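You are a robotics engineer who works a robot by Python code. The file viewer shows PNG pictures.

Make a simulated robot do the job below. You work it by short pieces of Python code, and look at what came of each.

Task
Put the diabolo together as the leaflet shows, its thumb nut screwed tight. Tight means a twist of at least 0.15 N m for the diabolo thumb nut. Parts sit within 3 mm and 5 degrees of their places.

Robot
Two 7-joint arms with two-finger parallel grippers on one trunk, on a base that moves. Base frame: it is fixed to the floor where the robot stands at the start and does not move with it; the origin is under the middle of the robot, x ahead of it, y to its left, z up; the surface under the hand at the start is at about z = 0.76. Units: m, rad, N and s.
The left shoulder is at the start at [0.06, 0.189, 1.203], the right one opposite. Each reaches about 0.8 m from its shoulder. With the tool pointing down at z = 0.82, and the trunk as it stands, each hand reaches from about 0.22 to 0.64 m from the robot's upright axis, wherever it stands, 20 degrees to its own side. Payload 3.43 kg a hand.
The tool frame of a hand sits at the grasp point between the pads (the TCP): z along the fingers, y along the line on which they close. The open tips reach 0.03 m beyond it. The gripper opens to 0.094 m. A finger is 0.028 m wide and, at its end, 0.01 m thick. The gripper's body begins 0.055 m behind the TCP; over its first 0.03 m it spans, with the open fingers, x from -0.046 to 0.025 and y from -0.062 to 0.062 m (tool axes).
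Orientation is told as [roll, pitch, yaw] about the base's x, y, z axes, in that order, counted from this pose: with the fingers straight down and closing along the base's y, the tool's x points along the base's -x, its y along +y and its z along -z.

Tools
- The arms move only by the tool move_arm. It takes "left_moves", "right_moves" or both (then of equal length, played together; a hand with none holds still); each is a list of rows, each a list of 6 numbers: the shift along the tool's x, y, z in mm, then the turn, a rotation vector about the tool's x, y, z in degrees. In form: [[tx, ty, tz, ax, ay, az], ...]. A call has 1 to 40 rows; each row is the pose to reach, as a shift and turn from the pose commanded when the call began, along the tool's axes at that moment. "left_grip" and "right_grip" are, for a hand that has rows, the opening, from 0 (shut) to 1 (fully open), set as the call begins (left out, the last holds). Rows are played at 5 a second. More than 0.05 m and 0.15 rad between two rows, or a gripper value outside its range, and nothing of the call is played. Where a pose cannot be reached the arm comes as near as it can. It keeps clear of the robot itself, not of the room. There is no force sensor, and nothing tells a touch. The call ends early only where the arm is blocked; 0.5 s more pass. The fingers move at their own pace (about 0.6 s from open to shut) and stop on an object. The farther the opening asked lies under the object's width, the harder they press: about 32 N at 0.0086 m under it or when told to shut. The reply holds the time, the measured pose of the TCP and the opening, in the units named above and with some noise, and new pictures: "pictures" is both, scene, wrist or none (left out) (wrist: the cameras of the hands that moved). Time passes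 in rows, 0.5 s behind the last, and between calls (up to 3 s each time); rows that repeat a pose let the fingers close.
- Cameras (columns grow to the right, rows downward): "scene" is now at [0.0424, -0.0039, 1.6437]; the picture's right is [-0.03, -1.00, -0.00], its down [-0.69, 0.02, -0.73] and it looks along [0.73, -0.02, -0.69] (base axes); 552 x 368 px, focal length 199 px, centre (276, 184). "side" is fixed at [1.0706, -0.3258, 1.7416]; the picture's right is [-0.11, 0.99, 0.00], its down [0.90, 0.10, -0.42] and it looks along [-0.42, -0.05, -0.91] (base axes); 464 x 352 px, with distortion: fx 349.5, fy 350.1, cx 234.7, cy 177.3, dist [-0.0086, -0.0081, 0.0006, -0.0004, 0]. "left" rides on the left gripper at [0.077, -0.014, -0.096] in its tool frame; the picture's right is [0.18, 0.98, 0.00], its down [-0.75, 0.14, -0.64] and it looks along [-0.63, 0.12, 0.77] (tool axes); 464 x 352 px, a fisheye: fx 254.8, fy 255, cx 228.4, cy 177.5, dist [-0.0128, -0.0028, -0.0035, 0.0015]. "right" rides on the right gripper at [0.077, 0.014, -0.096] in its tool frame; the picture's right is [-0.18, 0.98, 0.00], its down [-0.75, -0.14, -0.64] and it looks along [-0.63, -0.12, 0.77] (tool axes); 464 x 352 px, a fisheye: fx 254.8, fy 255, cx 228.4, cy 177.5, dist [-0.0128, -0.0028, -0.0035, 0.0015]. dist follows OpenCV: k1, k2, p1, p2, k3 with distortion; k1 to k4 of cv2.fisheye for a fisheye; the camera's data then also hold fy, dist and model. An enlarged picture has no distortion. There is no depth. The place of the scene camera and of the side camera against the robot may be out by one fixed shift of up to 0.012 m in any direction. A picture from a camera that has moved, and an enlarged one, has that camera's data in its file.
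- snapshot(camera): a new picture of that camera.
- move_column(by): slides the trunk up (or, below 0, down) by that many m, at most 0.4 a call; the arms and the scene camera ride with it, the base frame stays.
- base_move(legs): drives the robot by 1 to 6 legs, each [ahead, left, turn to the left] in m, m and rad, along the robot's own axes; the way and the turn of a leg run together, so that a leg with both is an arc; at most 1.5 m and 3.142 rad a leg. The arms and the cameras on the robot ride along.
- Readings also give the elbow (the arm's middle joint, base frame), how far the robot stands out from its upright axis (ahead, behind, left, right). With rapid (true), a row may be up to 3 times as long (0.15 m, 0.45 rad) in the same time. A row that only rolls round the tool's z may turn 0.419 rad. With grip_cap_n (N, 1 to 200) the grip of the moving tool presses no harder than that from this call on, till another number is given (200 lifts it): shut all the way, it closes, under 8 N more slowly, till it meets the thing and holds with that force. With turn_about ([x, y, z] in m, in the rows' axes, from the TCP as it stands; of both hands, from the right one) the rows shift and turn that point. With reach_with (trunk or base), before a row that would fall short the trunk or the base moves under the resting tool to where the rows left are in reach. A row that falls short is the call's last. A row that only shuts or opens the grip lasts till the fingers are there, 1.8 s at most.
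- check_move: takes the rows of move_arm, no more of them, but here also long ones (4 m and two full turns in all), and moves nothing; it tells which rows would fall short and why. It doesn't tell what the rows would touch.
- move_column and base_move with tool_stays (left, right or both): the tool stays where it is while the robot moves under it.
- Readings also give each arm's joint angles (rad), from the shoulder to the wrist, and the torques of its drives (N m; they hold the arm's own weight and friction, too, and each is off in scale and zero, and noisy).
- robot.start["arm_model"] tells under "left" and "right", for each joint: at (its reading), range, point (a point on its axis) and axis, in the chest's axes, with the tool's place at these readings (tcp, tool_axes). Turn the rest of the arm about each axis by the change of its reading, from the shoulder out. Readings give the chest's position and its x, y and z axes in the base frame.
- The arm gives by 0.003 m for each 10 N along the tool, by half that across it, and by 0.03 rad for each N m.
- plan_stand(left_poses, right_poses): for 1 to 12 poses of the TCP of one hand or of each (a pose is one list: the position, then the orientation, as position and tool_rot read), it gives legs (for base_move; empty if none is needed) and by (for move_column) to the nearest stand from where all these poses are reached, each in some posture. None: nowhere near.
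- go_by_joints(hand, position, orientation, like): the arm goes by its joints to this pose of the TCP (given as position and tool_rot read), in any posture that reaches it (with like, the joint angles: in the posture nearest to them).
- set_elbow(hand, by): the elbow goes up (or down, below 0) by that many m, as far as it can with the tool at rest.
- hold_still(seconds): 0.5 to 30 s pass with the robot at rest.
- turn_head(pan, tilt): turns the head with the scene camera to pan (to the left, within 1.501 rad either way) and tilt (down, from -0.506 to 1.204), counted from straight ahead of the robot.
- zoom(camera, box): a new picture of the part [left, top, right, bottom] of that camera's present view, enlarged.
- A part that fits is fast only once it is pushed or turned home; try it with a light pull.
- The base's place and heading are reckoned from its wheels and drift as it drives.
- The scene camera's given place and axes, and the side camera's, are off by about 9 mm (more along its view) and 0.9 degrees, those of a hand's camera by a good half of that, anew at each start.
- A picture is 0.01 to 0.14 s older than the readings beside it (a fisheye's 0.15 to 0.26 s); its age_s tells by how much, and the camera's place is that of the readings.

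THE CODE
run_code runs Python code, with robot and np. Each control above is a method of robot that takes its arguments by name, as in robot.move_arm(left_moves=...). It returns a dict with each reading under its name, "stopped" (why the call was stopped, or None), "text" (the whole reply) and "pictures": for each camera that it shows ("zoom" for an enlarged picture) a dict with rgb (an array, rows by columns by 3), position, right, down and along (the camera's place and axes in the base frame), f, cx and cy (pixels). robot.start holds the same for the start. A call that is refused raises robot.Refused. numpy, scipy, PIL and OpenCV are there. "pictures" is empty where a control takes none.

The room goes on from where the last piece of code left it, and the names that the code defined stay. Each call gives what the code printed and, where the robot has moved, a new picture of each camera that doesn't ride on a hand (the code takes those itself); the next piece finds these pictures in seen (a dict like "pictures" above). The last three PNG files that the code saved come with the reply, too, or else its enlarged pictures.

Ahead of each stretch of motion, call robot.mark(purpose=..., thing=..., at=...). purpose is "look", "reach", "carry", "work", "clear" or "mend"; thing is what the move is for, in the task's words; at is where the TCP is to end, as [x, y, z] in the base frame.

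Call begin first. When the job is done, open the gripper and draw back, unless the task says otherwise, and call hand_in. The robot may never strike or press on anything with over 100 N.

Request:
begin()

```text
The code runs in /workdir/runs/start0.
time: 0.0
left_position: [0.3932, 0.1305, 1.0444]
left_tool_rot: [0.003, 0.002, 0.0]
left_gripper_width: 0.0939
left_joint angles: [-0.173, 0.265, 0.384, 1.941, 0.0, 0.55, 0.173]
left_joint torques: [-0.02, -9.65, -4.4, -4.47, -0.13, -0.04, 0.05]
left_elbow: [0.2225, 0.1593, 1.4609]
right_position: [0.3222, -0.4338, 1.0427]
right_tool_rot: [0.0, 0.001, 0.0]
right_gripper_width: 0.0941
right_joint angles: [0.75, 0.213, 0.571, 1.73, 0.0, 0.628, -0.75]
right_joint torques: [0.17, -15.2, -5.69, -2.73, 0.03, 0.01, -0.06]
right_elbow: [0.1856, -0.3054, 1.4468]
trunk travel left (down, up): [-0.775, 0.215]
robot x, y, heading: [-0.0001, 0.0034, -0.001]
stands out: [0.441, 0.23, 0.264, 0.495]
chest position: [0.0007, -0.0003, 1.2019]
chest axes: [[1.0, 0.0, -0.0012], [0.0, 1.0, 0.0008], [0.0012, -0.0008, 1.0]]
head pan, tilt: [-0.026, 0.757]
at 0 s; pictures: scene, side
```

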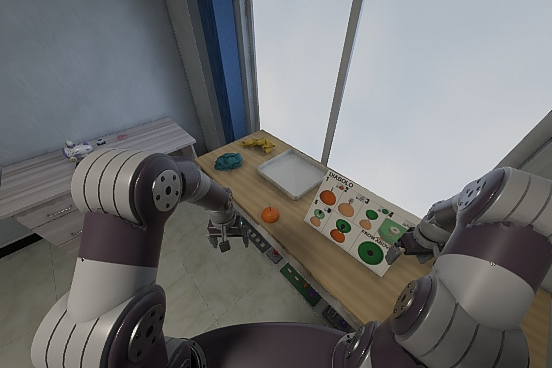

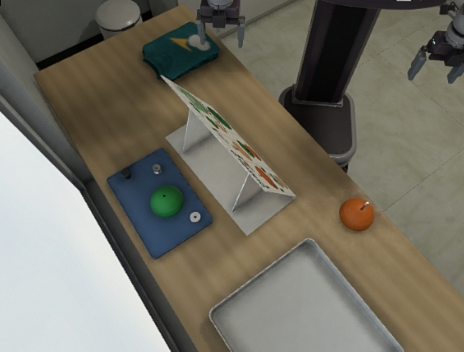

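```python
from PIL import Image
import cv2, json
def save(p,name,scale=1):
    im=Image.fromarray(np.asarray(p['rgb']).astype(np.uint8))
    if scale!=1: im=im.resize((int(im.width*scale),int(im.height*scale)),Image.LANCZOS)
    im.save(name)
print(robot.start.keys())
for k,v in robot.start['pictures'].items():
    print(k,{a:b for a,b in v.items() if a!='rgb'})
print(robot.start['arm_model'])
z1=robot.zoom(camera='scene',box=[295,160,425,285])
z2=robot.zoom(camera='side',box=[100,140,230,265])
z3=robot.zoom(camera='side',box=[325,180,395,245])
for i,z in enumerate([z1,z2,z3]):
    p=z['pictures']['zoom']; print({a:b for a,b in p.items() if a!='rgb'},p['rgb'].shape); save(p,f'z{i}.png',1.5)
```

```text
dict_keys(['stopped', 'text', 'time', 'left_position', 'left_tool_rot', 'left_gripper_width', 'left_joint angles', 'left_joint torques', 'left_elbow', 'right_position', 'right_tool_rot', 'right_gripper_width', 'right_joint angles', 'right_joint torques', 'right_elbow', 'trunk travel left (down, up)', 'robot x, y, heading', 'stands out', 'chest position', 'chest axes', 'head pan, tilt', 'pictures', 'arm_model'])
scene {'position': array([ 0.0424, -0.0039,  1.6437]), 'right': array([-2.540e-02, -9.997e-01, -8.000e-04]), 'down': array([-0.688 ,  0.0181, -0.7255]), 'along': array([ 0.7253, -0.0179, -0.6882]), 'f': 198.7, 'cx': 276.0, 'cy': 184.0, 'age_s': 0.024}
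right {'position': array([ 0.2468, -0.4171,  1.1389]), 'right': array([ 1.833e-01,  9.831e-01, -7.000e-04]), 'down': array([ 0.7551, -0.1403,  0.6405]), 'along': array([ 0.6295, -0.1179, -0.768 ]), 'f': 254.8, 'cx': 228.4, 'cy': 177.5, 'fy': 255.0, 'dist': array([-0.0128, -0.0028, -0.0035,  0.0015]), 'model': 'fisheye', 'age_s': 0.167}
left {'position': array([0.3167, 0.1152, 1.14  ]), 'right': array([-1.842e-01,  9.829e-01,  6.000e-04]), 'down': array([0.7538, 0.1408, 0.6418]), 'along': array([ 0.6307,  0.1187, -0.7669]), 'f': 254.8, 'cx': 228.4, 'cy': 177.5, 'fy': 255.0, 'dist': array([-0.0128, -0.0028, -0.0035,  0.0015]), 'model': 'fisheye', 'age_s': 0.226}
side {'position': array([ 1.0706, -0.3258,  1.7416]), 'right': array([-0.1092,  0.994 ,  0.    ]), 'down': array([ 0.9009,  0.099 , -0.4226]), 'along': array([-0.4201, -0.0462, -0.9063]), 'f': 349.5, 'cx': 234.7, 'cy': 177.3, 'fy': 350.1, 'dist': array([-0.0086, -0.0081,  0.0006, -0.0004,  0.    ]), 'model': 'radial', 'age_s': 0.053}
{'left': {'at': [-0.17244, 0.26581, 0.38397, 1.94116, -0.00017, 0.55065, 0.17244], 'range': [[-2.25147, 2.25147], [-0.31416, 2.70526], [-0.45379, 1.65806], [0.03491, 2.56563], [-2.86234, 2.86234], [-2.00713, 0.95993], [-3.00197, 3.00197]], 'point': [[0.0587, 0.1898, -0.0997], [0.0586, 0.1898, 0.0003], [0.0995, 0.1828, 0.1535], [0.2212, 0.1617, 0.2591], [0.295, 0.1488, 0.2036], [0.39, 0.1322, 0.047], [0.3901, 0.1321, -0.023]], 'axis': [[-0.0012, 0.0008, 1.0], [0.1715, 0.9852, -0.0006], [0.1715, 0.9852, -0.0006], [0.1715, 0.9852, -0.0006], [-0.5164, 0.0904, 0.8516], [0.1716, 0.9852, -0.0006], [-0.0011, 0.0008, 1.0]], 'slides': [False, False, False, False, False, False, False], 'tcp': [0.3902, 0.132, -0.158], 'tool_axes': [[-1.0, 0.0, -0.0011], [0.0, 1.0, -0.0008], [0.0011, -0.0008, -1.0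]]}, 'right': {'at': [0.75014, 0.21345, 0.57055, 1.72945, 0.0, 0.62797, -0.74997], 'range': [[-2.25147, 2.25147], [-0.31416, 2.70526], [-0.45379, 1.65806], [0.03491, 2.56563], [-2.86234, 2.86234], [-2.00713, 0.95993], [-3.00197, 3.00197]], 'point': [[0.0587, -0.1879, -0.0994], [0.0586, -0.1878, 0.0006], [0.083, -0.2106, 0.1558], [0.1829, -0.3037, 0.2439], [0.2407, -0.3576, 0.1944], [0.3199, -0.4314, 0.0457], [0.32, -0.4314, -0.0243]], 'axis': [[0.0012, -0.0008, -1.0], [0.6817, 0.7316, 0.0002], [0.6817, 0.7316, 0.0002], [0.6817, 0.7316, 0.0002], [0.4308, -0.4012, -0.8083], [0.6817, 0.7316, 0.0002], [0.0012, -0.0009, -1.0]], 'slides': [False, False, False, False, False, False, False], 'tcp': [0.3202, -0.4316, -0.1593], 'tool_axes': [[-1.0, 0.0001, -0.0012], [0.0001, 1.0, -0.0009], [0.0012, -0.0009, -1.0]]}}
{'position': array([ 0.0424, -0.0039,  1.6437]), 'right': array([-2.540e-02, -9.997e-01, -8.000e-04]), 'down': array([-0.688 ,  0.0181, -0.7255]), 'along': array([ 0.7253, -0.0179, -0.6882]), 'f': 585.0, 'cx': 28.7, 'cy': 70.7, 'age_s': 0.024} (368, 552, 3)
{'position': array([ 1.0706, -0.3258,  1.7416]), 'right': array([-0.1092,  0.994 ,  0.    ]), 'down': array([ 0.9009,  0.099 , -0.4226]), 'along': array([-0.4201, -0.0462, -0.9063]), 'f': 991.1, 'cx': 429.7, 'cy': 105.8, 'age_s': 0.053} (354, 464, 3)
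{'position': array([ 1.0706, -0.3258,  1.7416]), 'right': array([-0.1092,  0.994 ,  0.    ]), 'down': array([ 0.9009,  0.099 , -0.4226]), 'along': array([-0.4201, -0.0462, -0.9063]), 'f': 1903.2, 'cx': -451.9, 'cy': -14.4, 'age_s': 0.053} (354, 464, 3)
at 0 s; pictures: z0.png, z1.png, z2.png
```

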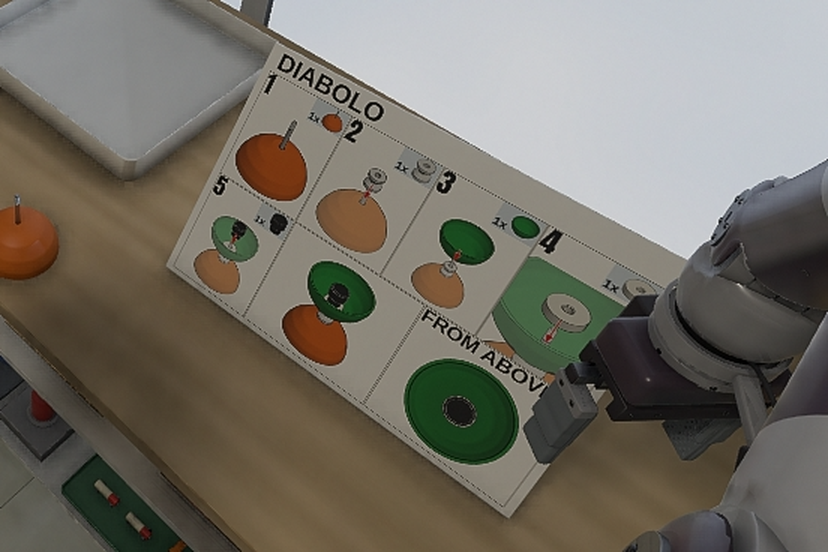

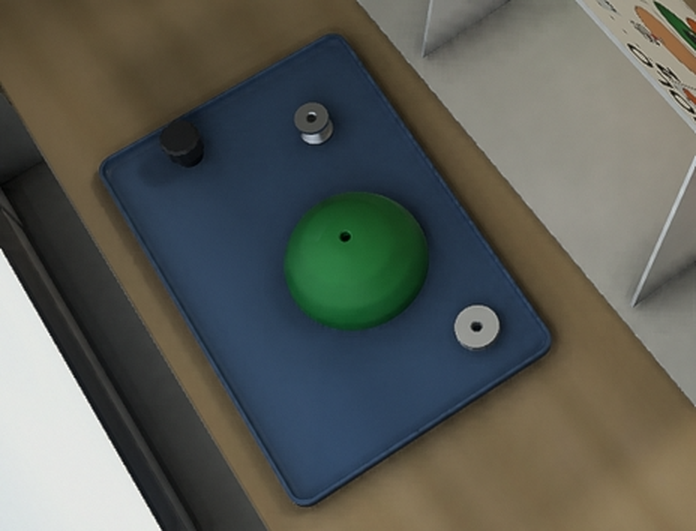

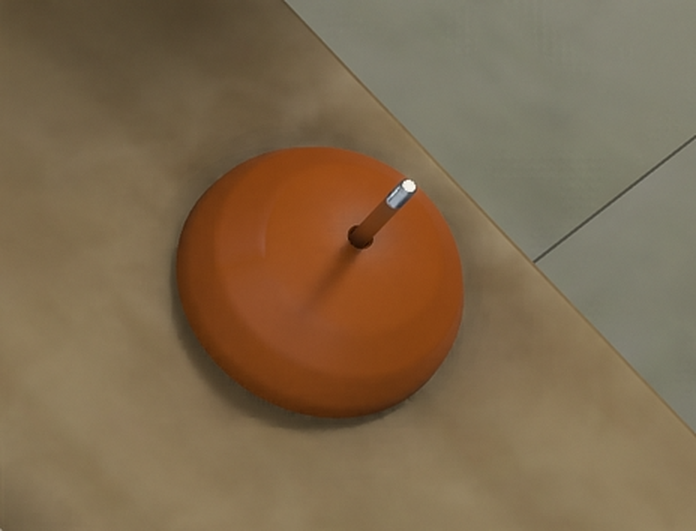

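```python
def zm(cam,box,name,scale=2):
    z=robot.zoom(camera=cam,box=box); p=z['pictures']['zoom']; save(p,name,scale); return p
a=zm('scene',[305,165,371,209],'z0.png')
b=zm('scene',[335,190,401,234],'z1.png')
c=zm('scene',[300,200,390,260],'z2.png')
```

```text
at 0 s; pictures: z0.png, z1.png, z2.png
```

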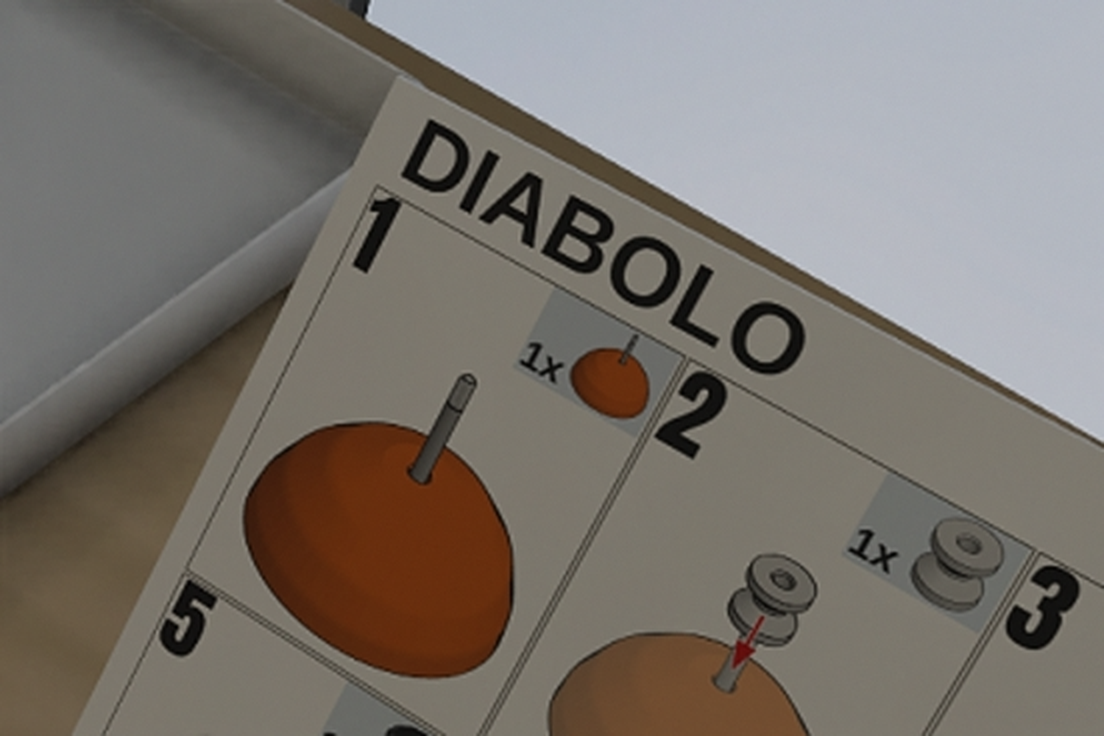

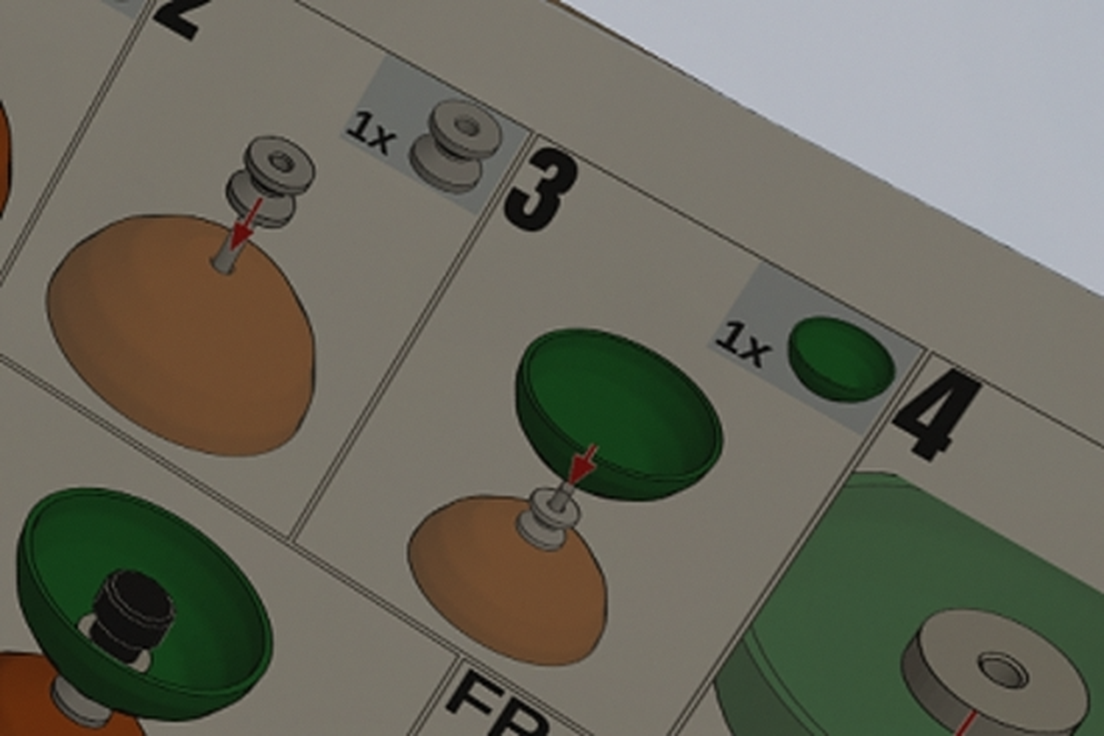

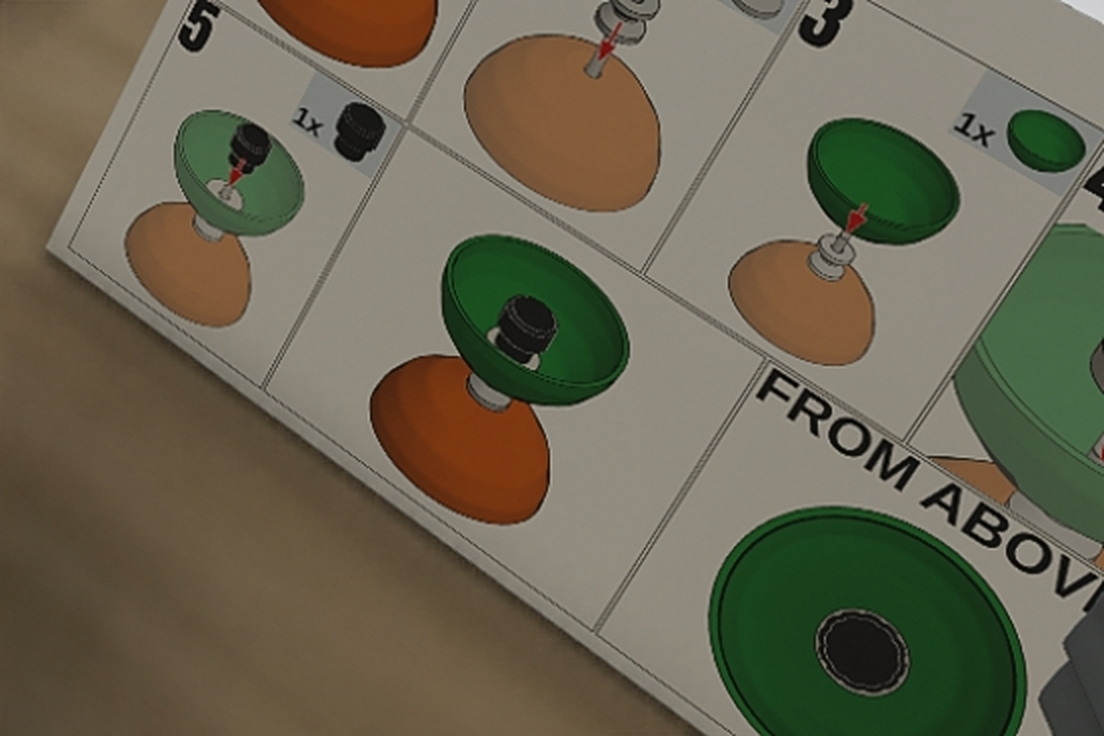

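```python
a=zm('side',[110,150,174,198],'z0.png')
b=zm('side',[145,180,213,231],'z1.png')
l=robot.snapshot(camera='left')['pictures']['left']; r=robot.snapshot(camera='right')['pictures']['right']
Image.fromarray(np.hstack([l['rgb'],r['rgb']])).resize((464*3,int(352*1.5))).save('z2.png')
```

```text
at 0 s; pictures: z0.png, z1.png, z2.png
```

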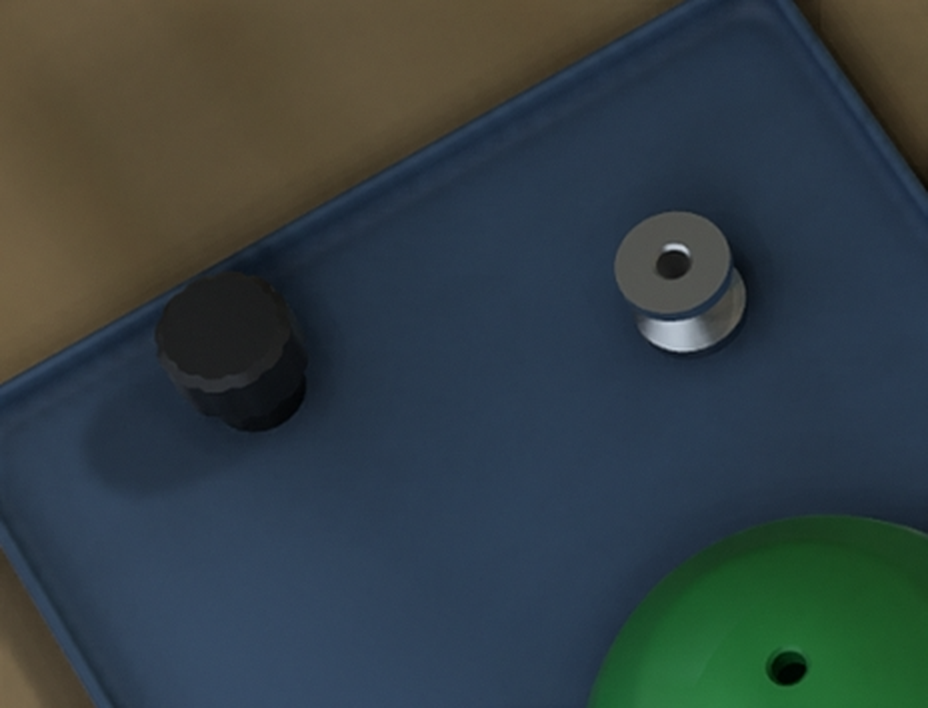

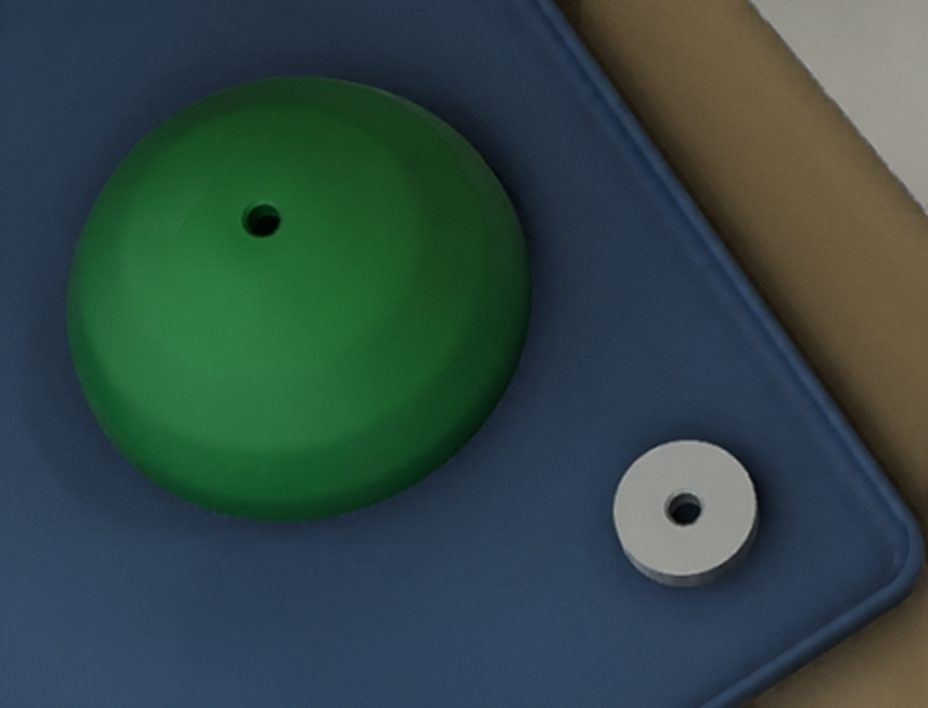

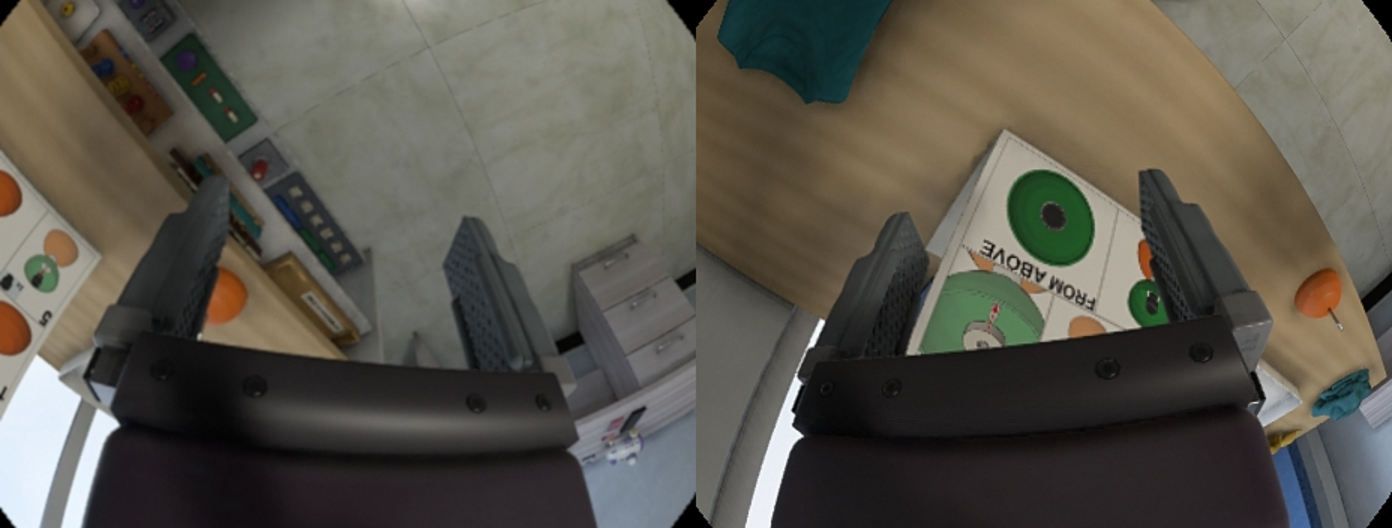

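```python
from scipy.spatial.transform import Rotation as Rot
from scipy.optimize import least_squares
def ray(p,u,v):
    f=p['f']; fy=p.get('fy',f)
    x=(u-p['cx'])/f; y=(v-p['cy'])/fy
    m=p.get('model')
    if m=='fisheye':
        k=p['dist']; td=np.hypot(x,y); t=td
        for _ in range(20):
            t=td/(1+k[0]*t**2+k[1]*t**4+k[2]*t**6+k[3]*t**8)
        s=np.sin(t)/max(td,1e-9); d=np.array([x*s,y*s,np.cos(t)])
    elif m=='radial':
        q=cv2.undistortPoints(np.array([[[x,y]]],float),np.eye(3),np.array(p['dist']))[0,0]; d=np.array([q[0],q[1],1])
    else: d=np.array([x,y,1])
    d=d[0]*np.array(p['right'])+d[1]*np.array(p['down'])+d[2]*np.array(p['along'])
    return np.array(p['position']),d/np.linalg.norm(d)
def onz(p,u,v,z):
    o,d=ray(p,u,v); return o+d*(z-o[2])/d[2]
def proj(p,X):
    X=np.atleast_2d(X)-p['position']
    c=np.stack([X@p['right'],X@p['down'],X@p['along']],1)
    f=p['f']; fy=p.get('fy',f); m=p.get('model')
    if m=='fisheye':
        r=np.hypot(c[:,0],c[:,1]); t=np.arctan2(r,c[:,2]); k=p['dist']
        td=t*(1+k[0]*t**2+k[1]*t**4+k[2]*t**6+k[3]*t**8)
        x=c[:,0]/r*td;y=c[:,1]/r*td
    else:
        x=c[:,0]/c[:,2];y=c[:,1]/c[:,2]
        if m=='radial':
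            k=p['dist'];r2=x*x+y*y;s=1+k[0]*r2+k[1]*r2*r2
            x,y=x*s+2*k[2]*x*y+k[3]*(r2+2*x*x),y*s+k[2]*(r2+2*y*y)+2*k[3]*x*y
    return np.stack([x*f+p['cx'],y*fy+p['cy']],1)
def tri(rays):
    A=np.zeros((3,3));b=np.zeros(3)
    for o,d in rays:
        M=np.eye(3)-np.outer(d,d);A+=M;b+=M@o
    X=np.linalg.solve(A,b)
    return X,[float(np.linalg.norm(np.cross(X-o,d))) for o,d in rays]
np.set_printoptions(precision=4,suppress=True)
S=robot.start['pictures']['side']; C=robot.start['pictures']['scene']
save(S,'z0.png',3); save(C,'z1.png',2.5)
oz=zm('scene',[255,198,285,226],'z2.png',1.5)
print({k:v for k,v in oz.items() if k!='rgb'},oz['rgb'].shape)
for n,(u,v) in dict(nut=(126,175),spool=(157,171),green=(167,202),washer=(195,217),orange=(357,215),standA=(165,138),standB=(248,234),standC=(295,197),edge1=(400,228),edge2=(205,20),far1=(38,72),far2=(215,352)).items():
    print(n,onz(S,u,v,0.76))
```

```text
{'position': array([ 0.0424, -0.0039,  1.6437]), 'right': array([-0.0254, -0.9997, -0.0008]), 'down': array([-0.688 ,  0.0181, -0.7255]), 'along': array([ 0.7253, -0.0179, -0.6882]), 'f': 2611.5, 'cx': 354.9, 'cy': -184.0, 'age_s': 0.024} (368, 552, 3)
nut [ 0.6446 -0.7128  0.76  ]
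spool [ 0.6205 -0.6196  0.76  ]
green [ 0.7189 -0.5688  0.76  ]
washer [ 0.7563 -0.4779  0.76  ]
orange [ 0.698  -0.0032  0.76  ]
standA [ 0.4997 -0.618   0.76  ]
standB [ 0.7903 -0.3181  0.76  ]
standC [ 0.6608 -0.1876  0.76  ]
edge1 [0.7245 0.1203 0.76  ]
edge2 [-0.0493 -0.5663  0.76  ]
far1 [ 0.2751 -1.1304  0.76  ]
far2 [ 1.1026 -0.3721  0.76  ]
at 0 s; pictures: z0.png, z1.png, z2.png
```

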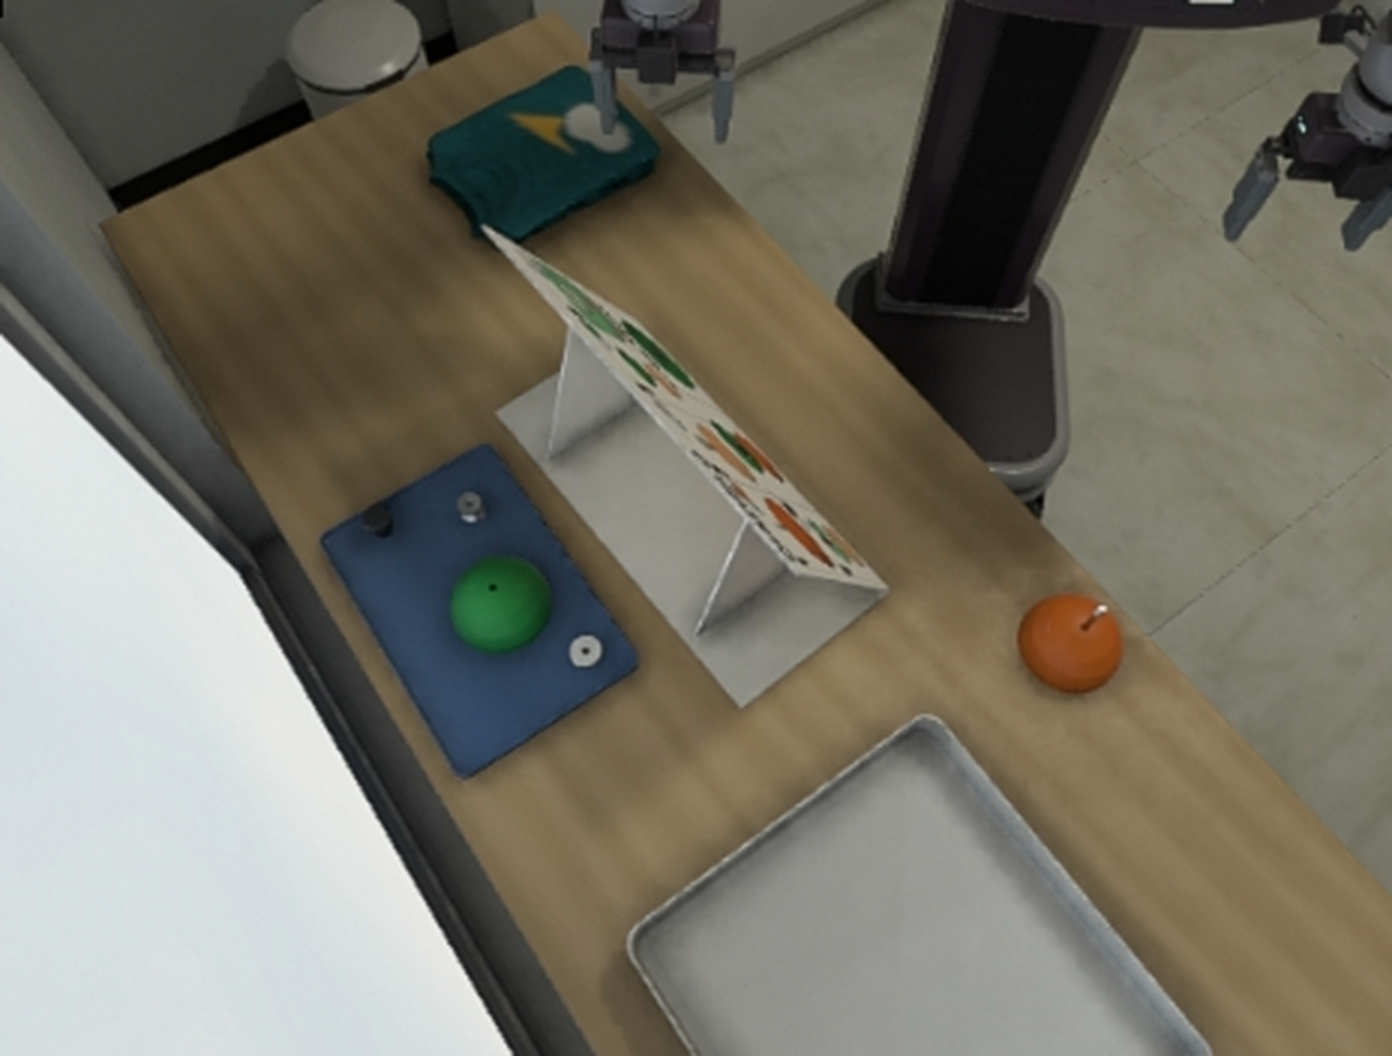

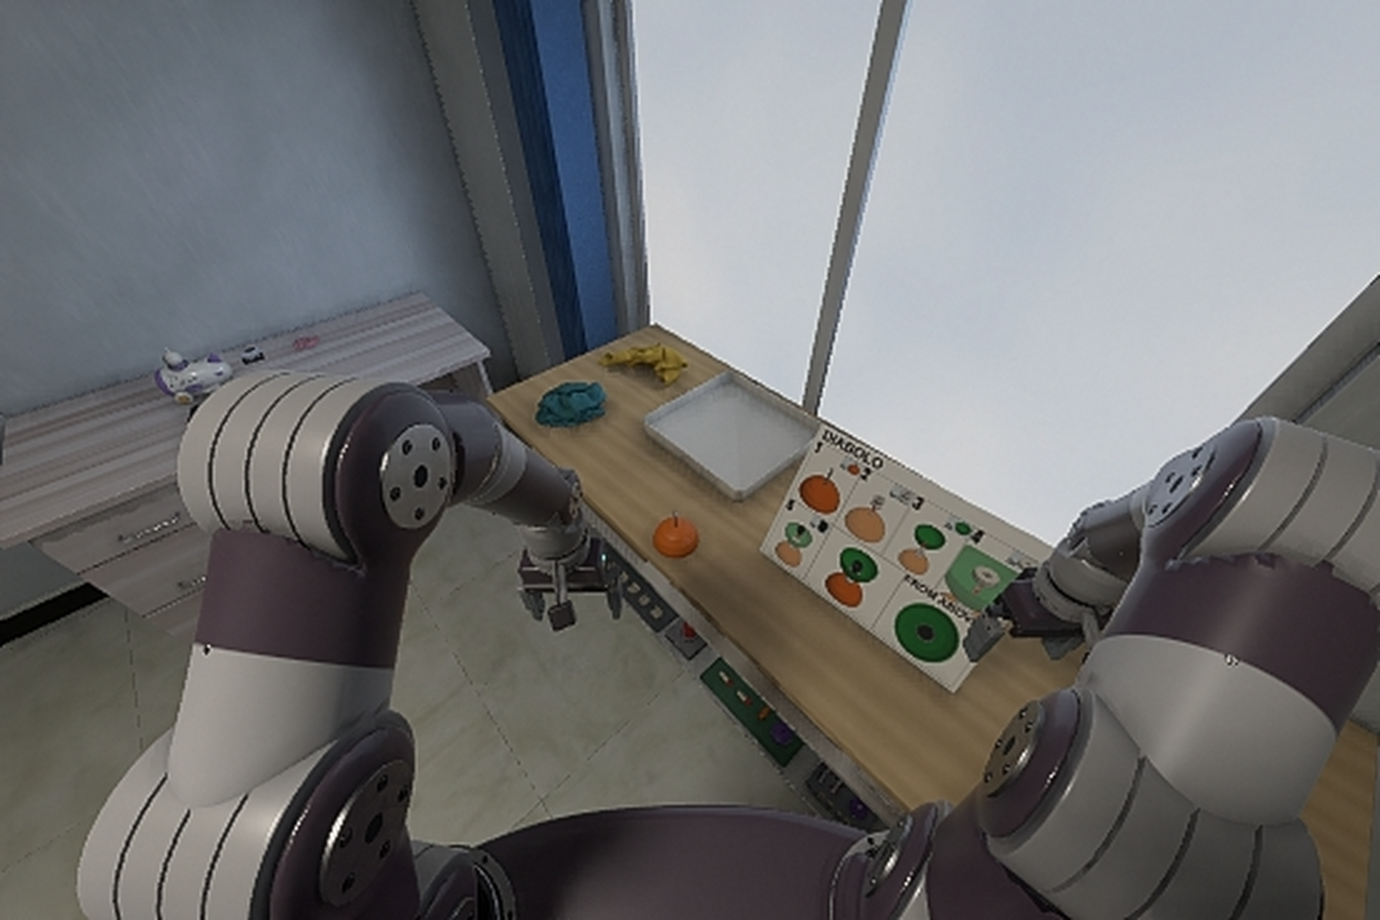

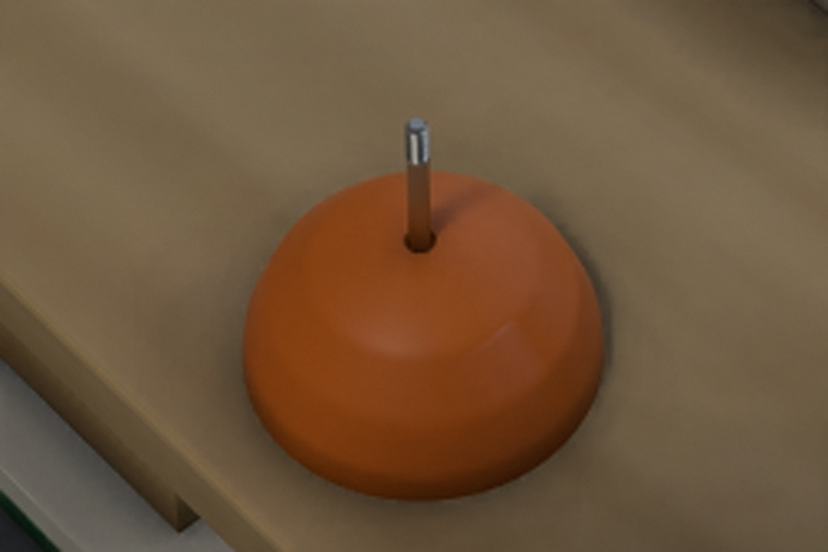

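```python
oS=z3['pictures']['zoom']
def P(p,u,v,s): return ray(p,(u+.5)/s-.5,(v+.5)/s-.5)
def Q(p,u,v,s): return ray(p,u/s,v/s)
print('tip',tri([Q(oS,409,186,1.5),Q(oz,416,124,1.5)]))
print('base',tri([Q(oS,361,237,1.5),Q(oz,420,241,1.5)]))
print('leaf BL',tri([Q(S,887,591,3),Q(C,760,549,2.5)]))
print('leaf TL',tri([Q(S,793,573,3),Q(C,821,423,2.5)]))
print('tray corner',tri([Q(S,930,716,3),Q(C,739,493,2.5)]))
for z in (0.95,0.97,0.99,1.0): print('leaf TR',onz(S,483/3,225/3,z))
print('leaf BR',onz(C,955/2.5,690/2.5,0.76))
for n,(u,v) in dict(e1=(560,15),e2=(1000,470),e3=(1390,880),f1=(103,225),f2=(590,1050),m1=(323,540),m2=(487,445),m3=(637,663),m4=(465,777),sA=(497,412),sB=(743,705),t1=(930,716),t2=(630,940),t3=(1210,1050)).items(): print(n,onz(S,u/3,v/3,0.76))
for n,(u,v) in dict(e1=(487,398),e2=(700,625),e3=(900,800),f=(655,323)).items(): print(n,onz(C,u/2.5,v/2.5,0.76))
```

```text
tip (array([0.7036, 0.0004, 0.8698]), [0.010150385096567061, 0.01015038509656722])
base (array([0.704 , 0.0004, 0.8219]), [0.010062855660821863, 0.010062855660821815])
leaf BL (array([ 0.6715, -0.1782,  0.7793]), [0.010501073008089532, 0.01050107300808942])
leaf TL (array([ 0.774 , -0.2839,  1.0392]), [0.010506400093575443, 0.01050640009357566])
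tray corner (array([ 0.8023, -0.1419,  0.8137]), [0.008554720155969453, 0.008554720155969534])
leaf TR [ 0.4023 -0.6141  0.95  ]
leaf TR [ 0.4192 -0.6068  0.97  ]
leaf TR [ 0.436  -0.5995  0.99  ]
leaf TR [ 0.4445 -0.5959  1.    ]
leaf BR [ 0.3815 -0.4721  0.76  ]
e1 [-0.1256 -0.6523  0.76  ]
e2 [ 0.5091 -0.071   0.76  ]
e3 [0.891 0.276 0.76 ]
f1 [ 0.29   -1.1388  0.76  ]
f2 [ 1.1031 -0.4187  0.76  ]
m1 [ 0.6675 -0.7651  0.76  ]
m2 [ 0.5388 -0.619   0.76  ]
m3 [ 0.7629 -0.4255  0.76  ]
m4 [ 0.89   -0.5698  0.76  ]
sA [ 0.4969 -0.6163  0.76  ]
sB [ 0.7933 -0.3188  0.76  ]
t1 [ 0.7846 -0.1401  0.76  ]
t2 [ 1.0137 -0.3973  0.76  ]
t3 [1.0474 0.1013 0.76  ]
e1 [1.2578 0.5707 0.76  ]
e2 [ 0.5144 -0.0343  0.76  ]
e3 [ 0.2241 -0.3231  0.76  ]
f [1.7025 0.0822 0.76  ]
at 0 s; pictures: none, as the robot has not moved
```

```python
a=zm('side',[260,0,464,190],'z0.png',2.5); print({k:v for k,v in a.items() if k!='rgb'},a['rgb'].shape); baseZ=a
b=zm('scene',[220,200,400,340],'z1.png',2); print({k:v for k,v in b.items() if k!='rgb'})
c=zm('left',[0,0,300,260],'z2.png',2);print({k:v for k,v in c.items() if k!='rgb'})
```

```text
{'position': array([ 1.0706, -0.3258,  1.7416]), 'right': array([-0.1092,  0.994 ,  0.    ]), 'down': array([ 0.9009,  0.099 , -0.4226]), 'along': array([-0.4201, -0.0462, -0.9063]), 'f': 645.8, 'cx': 26.0, 'cy': 330.9, 'age_s': 0.053} (354, 464, 3)
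{'position': array([ 0.0424, -0.0039,  1.6437]), 'right': array([-0.0254, -0.9997, -0.0008]), 'down': array([-0.688 ,  0.0181, -0.7255]), 'along': array([ 0.7253, -0.0179, -0.6882]), 'f': 522.3, 'cx': 186.6, 'cy': -42.1, 'age_s': 0.024}
{'position': array([0.3167, 0.1152, 1.14  ]), 'right': array([-0.1842,  0.9829,  0.0006]), 'down': array([0.7538, 0.1408, 0.6418]), 'along': array([ 0.6307,  0.1187, -0.7669]), 'f': 175.8, 'cx': 376.9, 'cy': 376.9, 'age_s': 0.226}
at 0 s; pictures: z0.png, z1.png, z2.png
```

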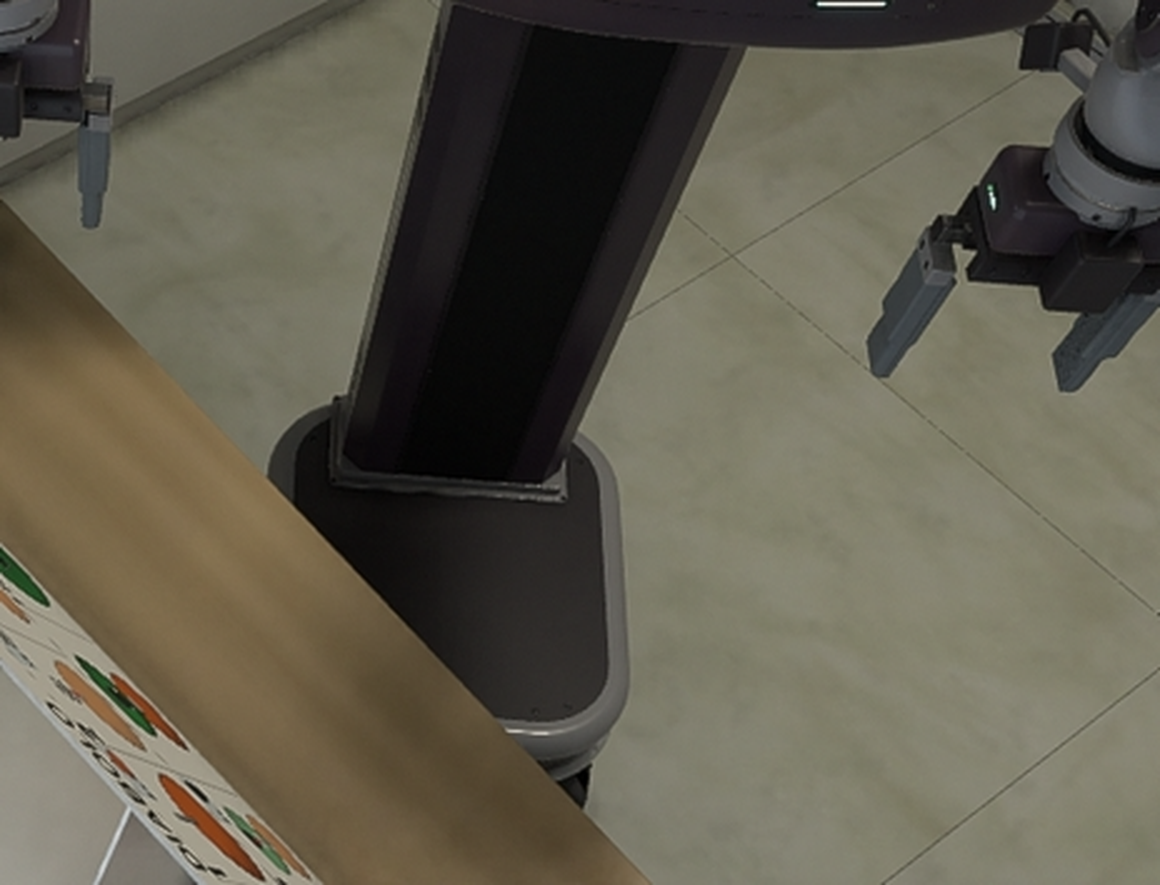

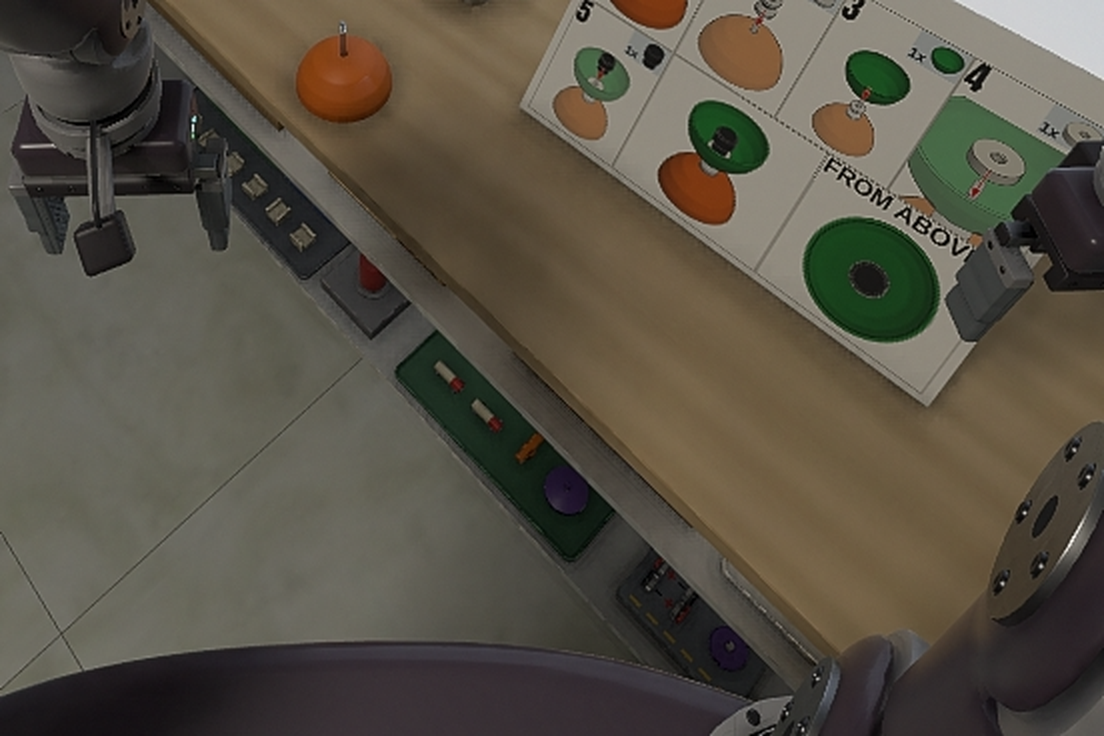

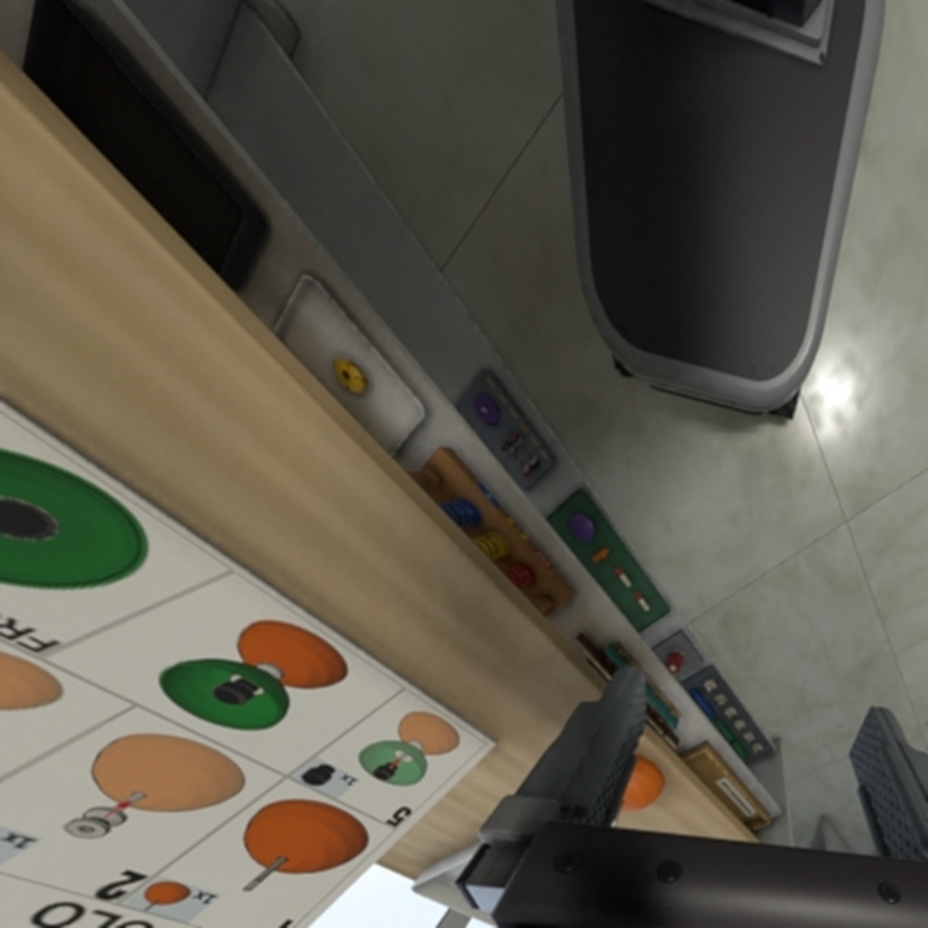

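```python
Lz=c; Cz=b
st=robot.start
def Rtool(rpy): return Rot.from_euler('xyz',rpy).as_matrix()@np.diag([-1.,1,-1])
for h in ('left','right'):
    R=Rtool(st[h+'_tool_rot']); p=np.array(st[h+'_position'])
    for s in (-1,1):
        X=p+R@np.array([0,s*0.052,0.03]); print(h,s,X,proj(baseZ,X)*2.5,proj(S,X)*3,proj(C,X)*2.5)
# base corners
print('column plate corner',tri([Q(baseZ,566,500,2.5),Q(Lz,822,62,2)]))
for z in (0.2,0.25,0.3):
    print(z,[onz(Lz,u/2,v/2,z) for u,v in [(590,300),(630,368),(700,393),(775,405),(812,370),(860,120),(563,100)]])
    print(z,[onz(baseZ,u/2.5,v/2.5,z) for u,v in [(628,680),(620,500),(540,755),(268,480)]])
print('green tray corner',tri([Q(Cz,397,373,2),Q(Lz,668,611,2)]),tri([Q(Cz,571,560,2),Q(Lz,582,490,2)]))
print('leaf BL',tri([Q(Cz,521,108,2),Q(Lz,495,742,2)]))
print('leaf BL',tri([Q(S,887,591,3),Q(Lz,495,742,2)]))
e=np.array([0.7385,0.674]);n=np.array([0.674,-0.7385])
for u,v in [(0,50),(300,350),(590,660),(740,830)]:
    X=onz(Lz,u/2,v/2,0.76);print('edge L',X,X[:2]@e,X[:2]@n)
for u,v in [(170,0),(500,330),(830,640)]:
    X=onz(Cz,u/2,v/2,0.76);print('edge C',X,X[:2]@e,X[:2]@n)
```

```text
left -1 [0.3931 0.0786 1.0142] [[895.6042 368.4275]] [[1240.8422  235.0343]] [[624.2084 617.0054]]
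left 1 [0.3931 0.1826 1.0146] [[1081.6037  383.7274]] [[1359.691   245.5995]] [[548.5057 618.6842]]
right -1 [ 0.3222 -0.4858  1.0127] [[-62.0543 199.3571]] [[621.6831 124.3286]] [[1055.4905  657.3673]]
right 1 [ 0.3222 -0.3818  1.0127] [[108.0452 213.2748]] [[731.9407 133.3333]] [[976.3427 659.39  ]]
column plate corner (array([-0.0817,  0.1222,  0.2458]), [0.009791363261341326, 0.009791363261341356])
0.2 [array([ 0.1656, -0.1917,  0.2   ]), array([ 0.2326, -0.1288,  0.2   ]), array([ 0.2411, -0.001 ,  0.2   ]), array([0.2308, 0.1408, 0.2   ]), array([0.1741, 0.197 , 0.2   ]), array([-0.0663,  0.1943,  0.2   ]), array([-0.005 , -0.2091,  0.2   ])]
0.2 [array([0.1107, 0.1919, 0.2   ]), array([-0.1321,  0.1916,  0.2   ]), array([0.2149, 0.0943, 0.2   ]), array([-0.1159, -0.2171,  0.2   ])]
0.25 [array([ 0.1737, -0.1754,  0.25  ]), array([ 0.2371, -0.1158,  0.25  ]), array([0.2451, 0.0052, 0.25  ]), array([0.2354, 0.1395, 0.25  ]), array([0.1817, 0.1927, 0.25  ]), array([-0.0459,  0.19  ,  0.25  ]), array([ 0.0121, -0.1919,  0.25  ])]
0.25 [array([0.1418, 0.1751, 0.25  ]), array([-0.0931,  0.1748,  0.25  ]), array([0.2427, 0.0807, 0.25  ]), array([-0.0774, -0.2206,  0.25  ])]
0.3 [array([ 0.1817, -0.1591,  0.3   ]), array([ 0.2416, -0.1028,  0.3   ]), array([0.2492, 0.0114, 0.3   ]), array([0.24  , 0.1381, 0.3   ]), array([0.1893, 0.1883, 0.3   ]), array([-0.0255,  0.1858,  0.3   ]), array([ 0.0292, -0.1746,  0.3   ])]
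0.3 [array([0.1729, 0.1583, 0.3   ]), array([-0.0541,  0.158 ,  0.3   ]), array([0.2704, 0.067 , 0.3   ]), array([-0.039 , -0.2242,  0.3   ])]
green tray corner (array([ 0.6637, -0.0523,  0.1715]), [0.0012357215312372776, 0.0012357215312373123]) (array([ 0.4436, -0.2695,  0.1096]), [0.0013166330617253067, 0.0013166330617252681])
leaf BL (array([ 0.6692, -0.1705,  0.7709]), [0.004476834355841538, 0.004476834355841591])
leaf BL (array([ 0.6665, -0.1809,  0.7645]), [0.006581360763030546, 0.006581360763030546])
edge L [ 0.2272 -0.3051  0.76  ] -0.03779351384184617 0.37845022768253433
edge L [ 0.3174 -0.216   0.76  ] 0.08879289933473483 0.3734528563302965
edge L [ 0.5254 -0.0374  0.76  ] 0.3628313193891603 0.3817268336587528
edge L [0.8017 0.1822 0.76  ] 0.7148276674088347 0.4058121160749163
edge C [0.8412 0.2068 0.76  ] 0.7606192851448117 0.41420513468943254
edge C [ 0.4493 -0.1235  0.76  ] 0.24859742806368199 0.39404063053472943
edge C [ 0.2183 -0.3321  0.76  ] -0.06259339011706568 0.392408322005514
at 0 s; pictures: none, as the robot has not moved
```

```python
oR=zm('right',[390,168,445,228],'z0.png',2); print({k:v for k,v in oR.items() if k!='rgb'},oR['rgb'].shape)
aR=zm('scene',[380,150,552,300],'z1.png',2)
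rr=zm('right',[120,70,340,250],'z2.png',2.5); print({k:v for k,v in rr.items() if k!='rgb'},rr['rgb'].shape)
print(robot.plan_stand(right_poses=[[0.645,-0.713,0.81,0,0,0],[0.756,-0.478,0.8,0,0,0],[0.70,0,0.89,0,0,0]]))
```

```text
{'position': array([ 0.2468, -0.4171,  1.1389]), 'right': array([ 0.1833,  0.9831, -0.0007]), 'down': array([ 0.7551, -0.1403,  0.6405]), 'along': array([ 0.6295, -0.1179, -0.768 ]), 'f': 1039.4, 'cx': -771.2, 'cy': 114.4, 'age_s': 0.167} (464, 464, 3)
{'position': array([ 0.2468, -0.4171,  1.1389]), 'right': array([ 0.1833,  0.9831, -0.0007]), 'down': array([ 0.7551, -0.1403,  0.6405]), 'along': array([ 0.6295, -0.1179, -0.768 ]), 'f': 467.3, 'cx': 227.9, 'cy': 271.8, 'age_s': 0.167} (464, 464, 3)
{'stopped': None, 'text': 'legs: [[0.15, -0.15, 0.0], [0.0, 0.0, 0.524]]\nby: -0.1', 'legs': [[0.15, -0.15, 0.0], [0.0, 0.0, 0.524]], 'by': -0.1, 'pictures': {}}
at 0 s; pictures: scene, side, z0.png, z1.png, z2.png
```

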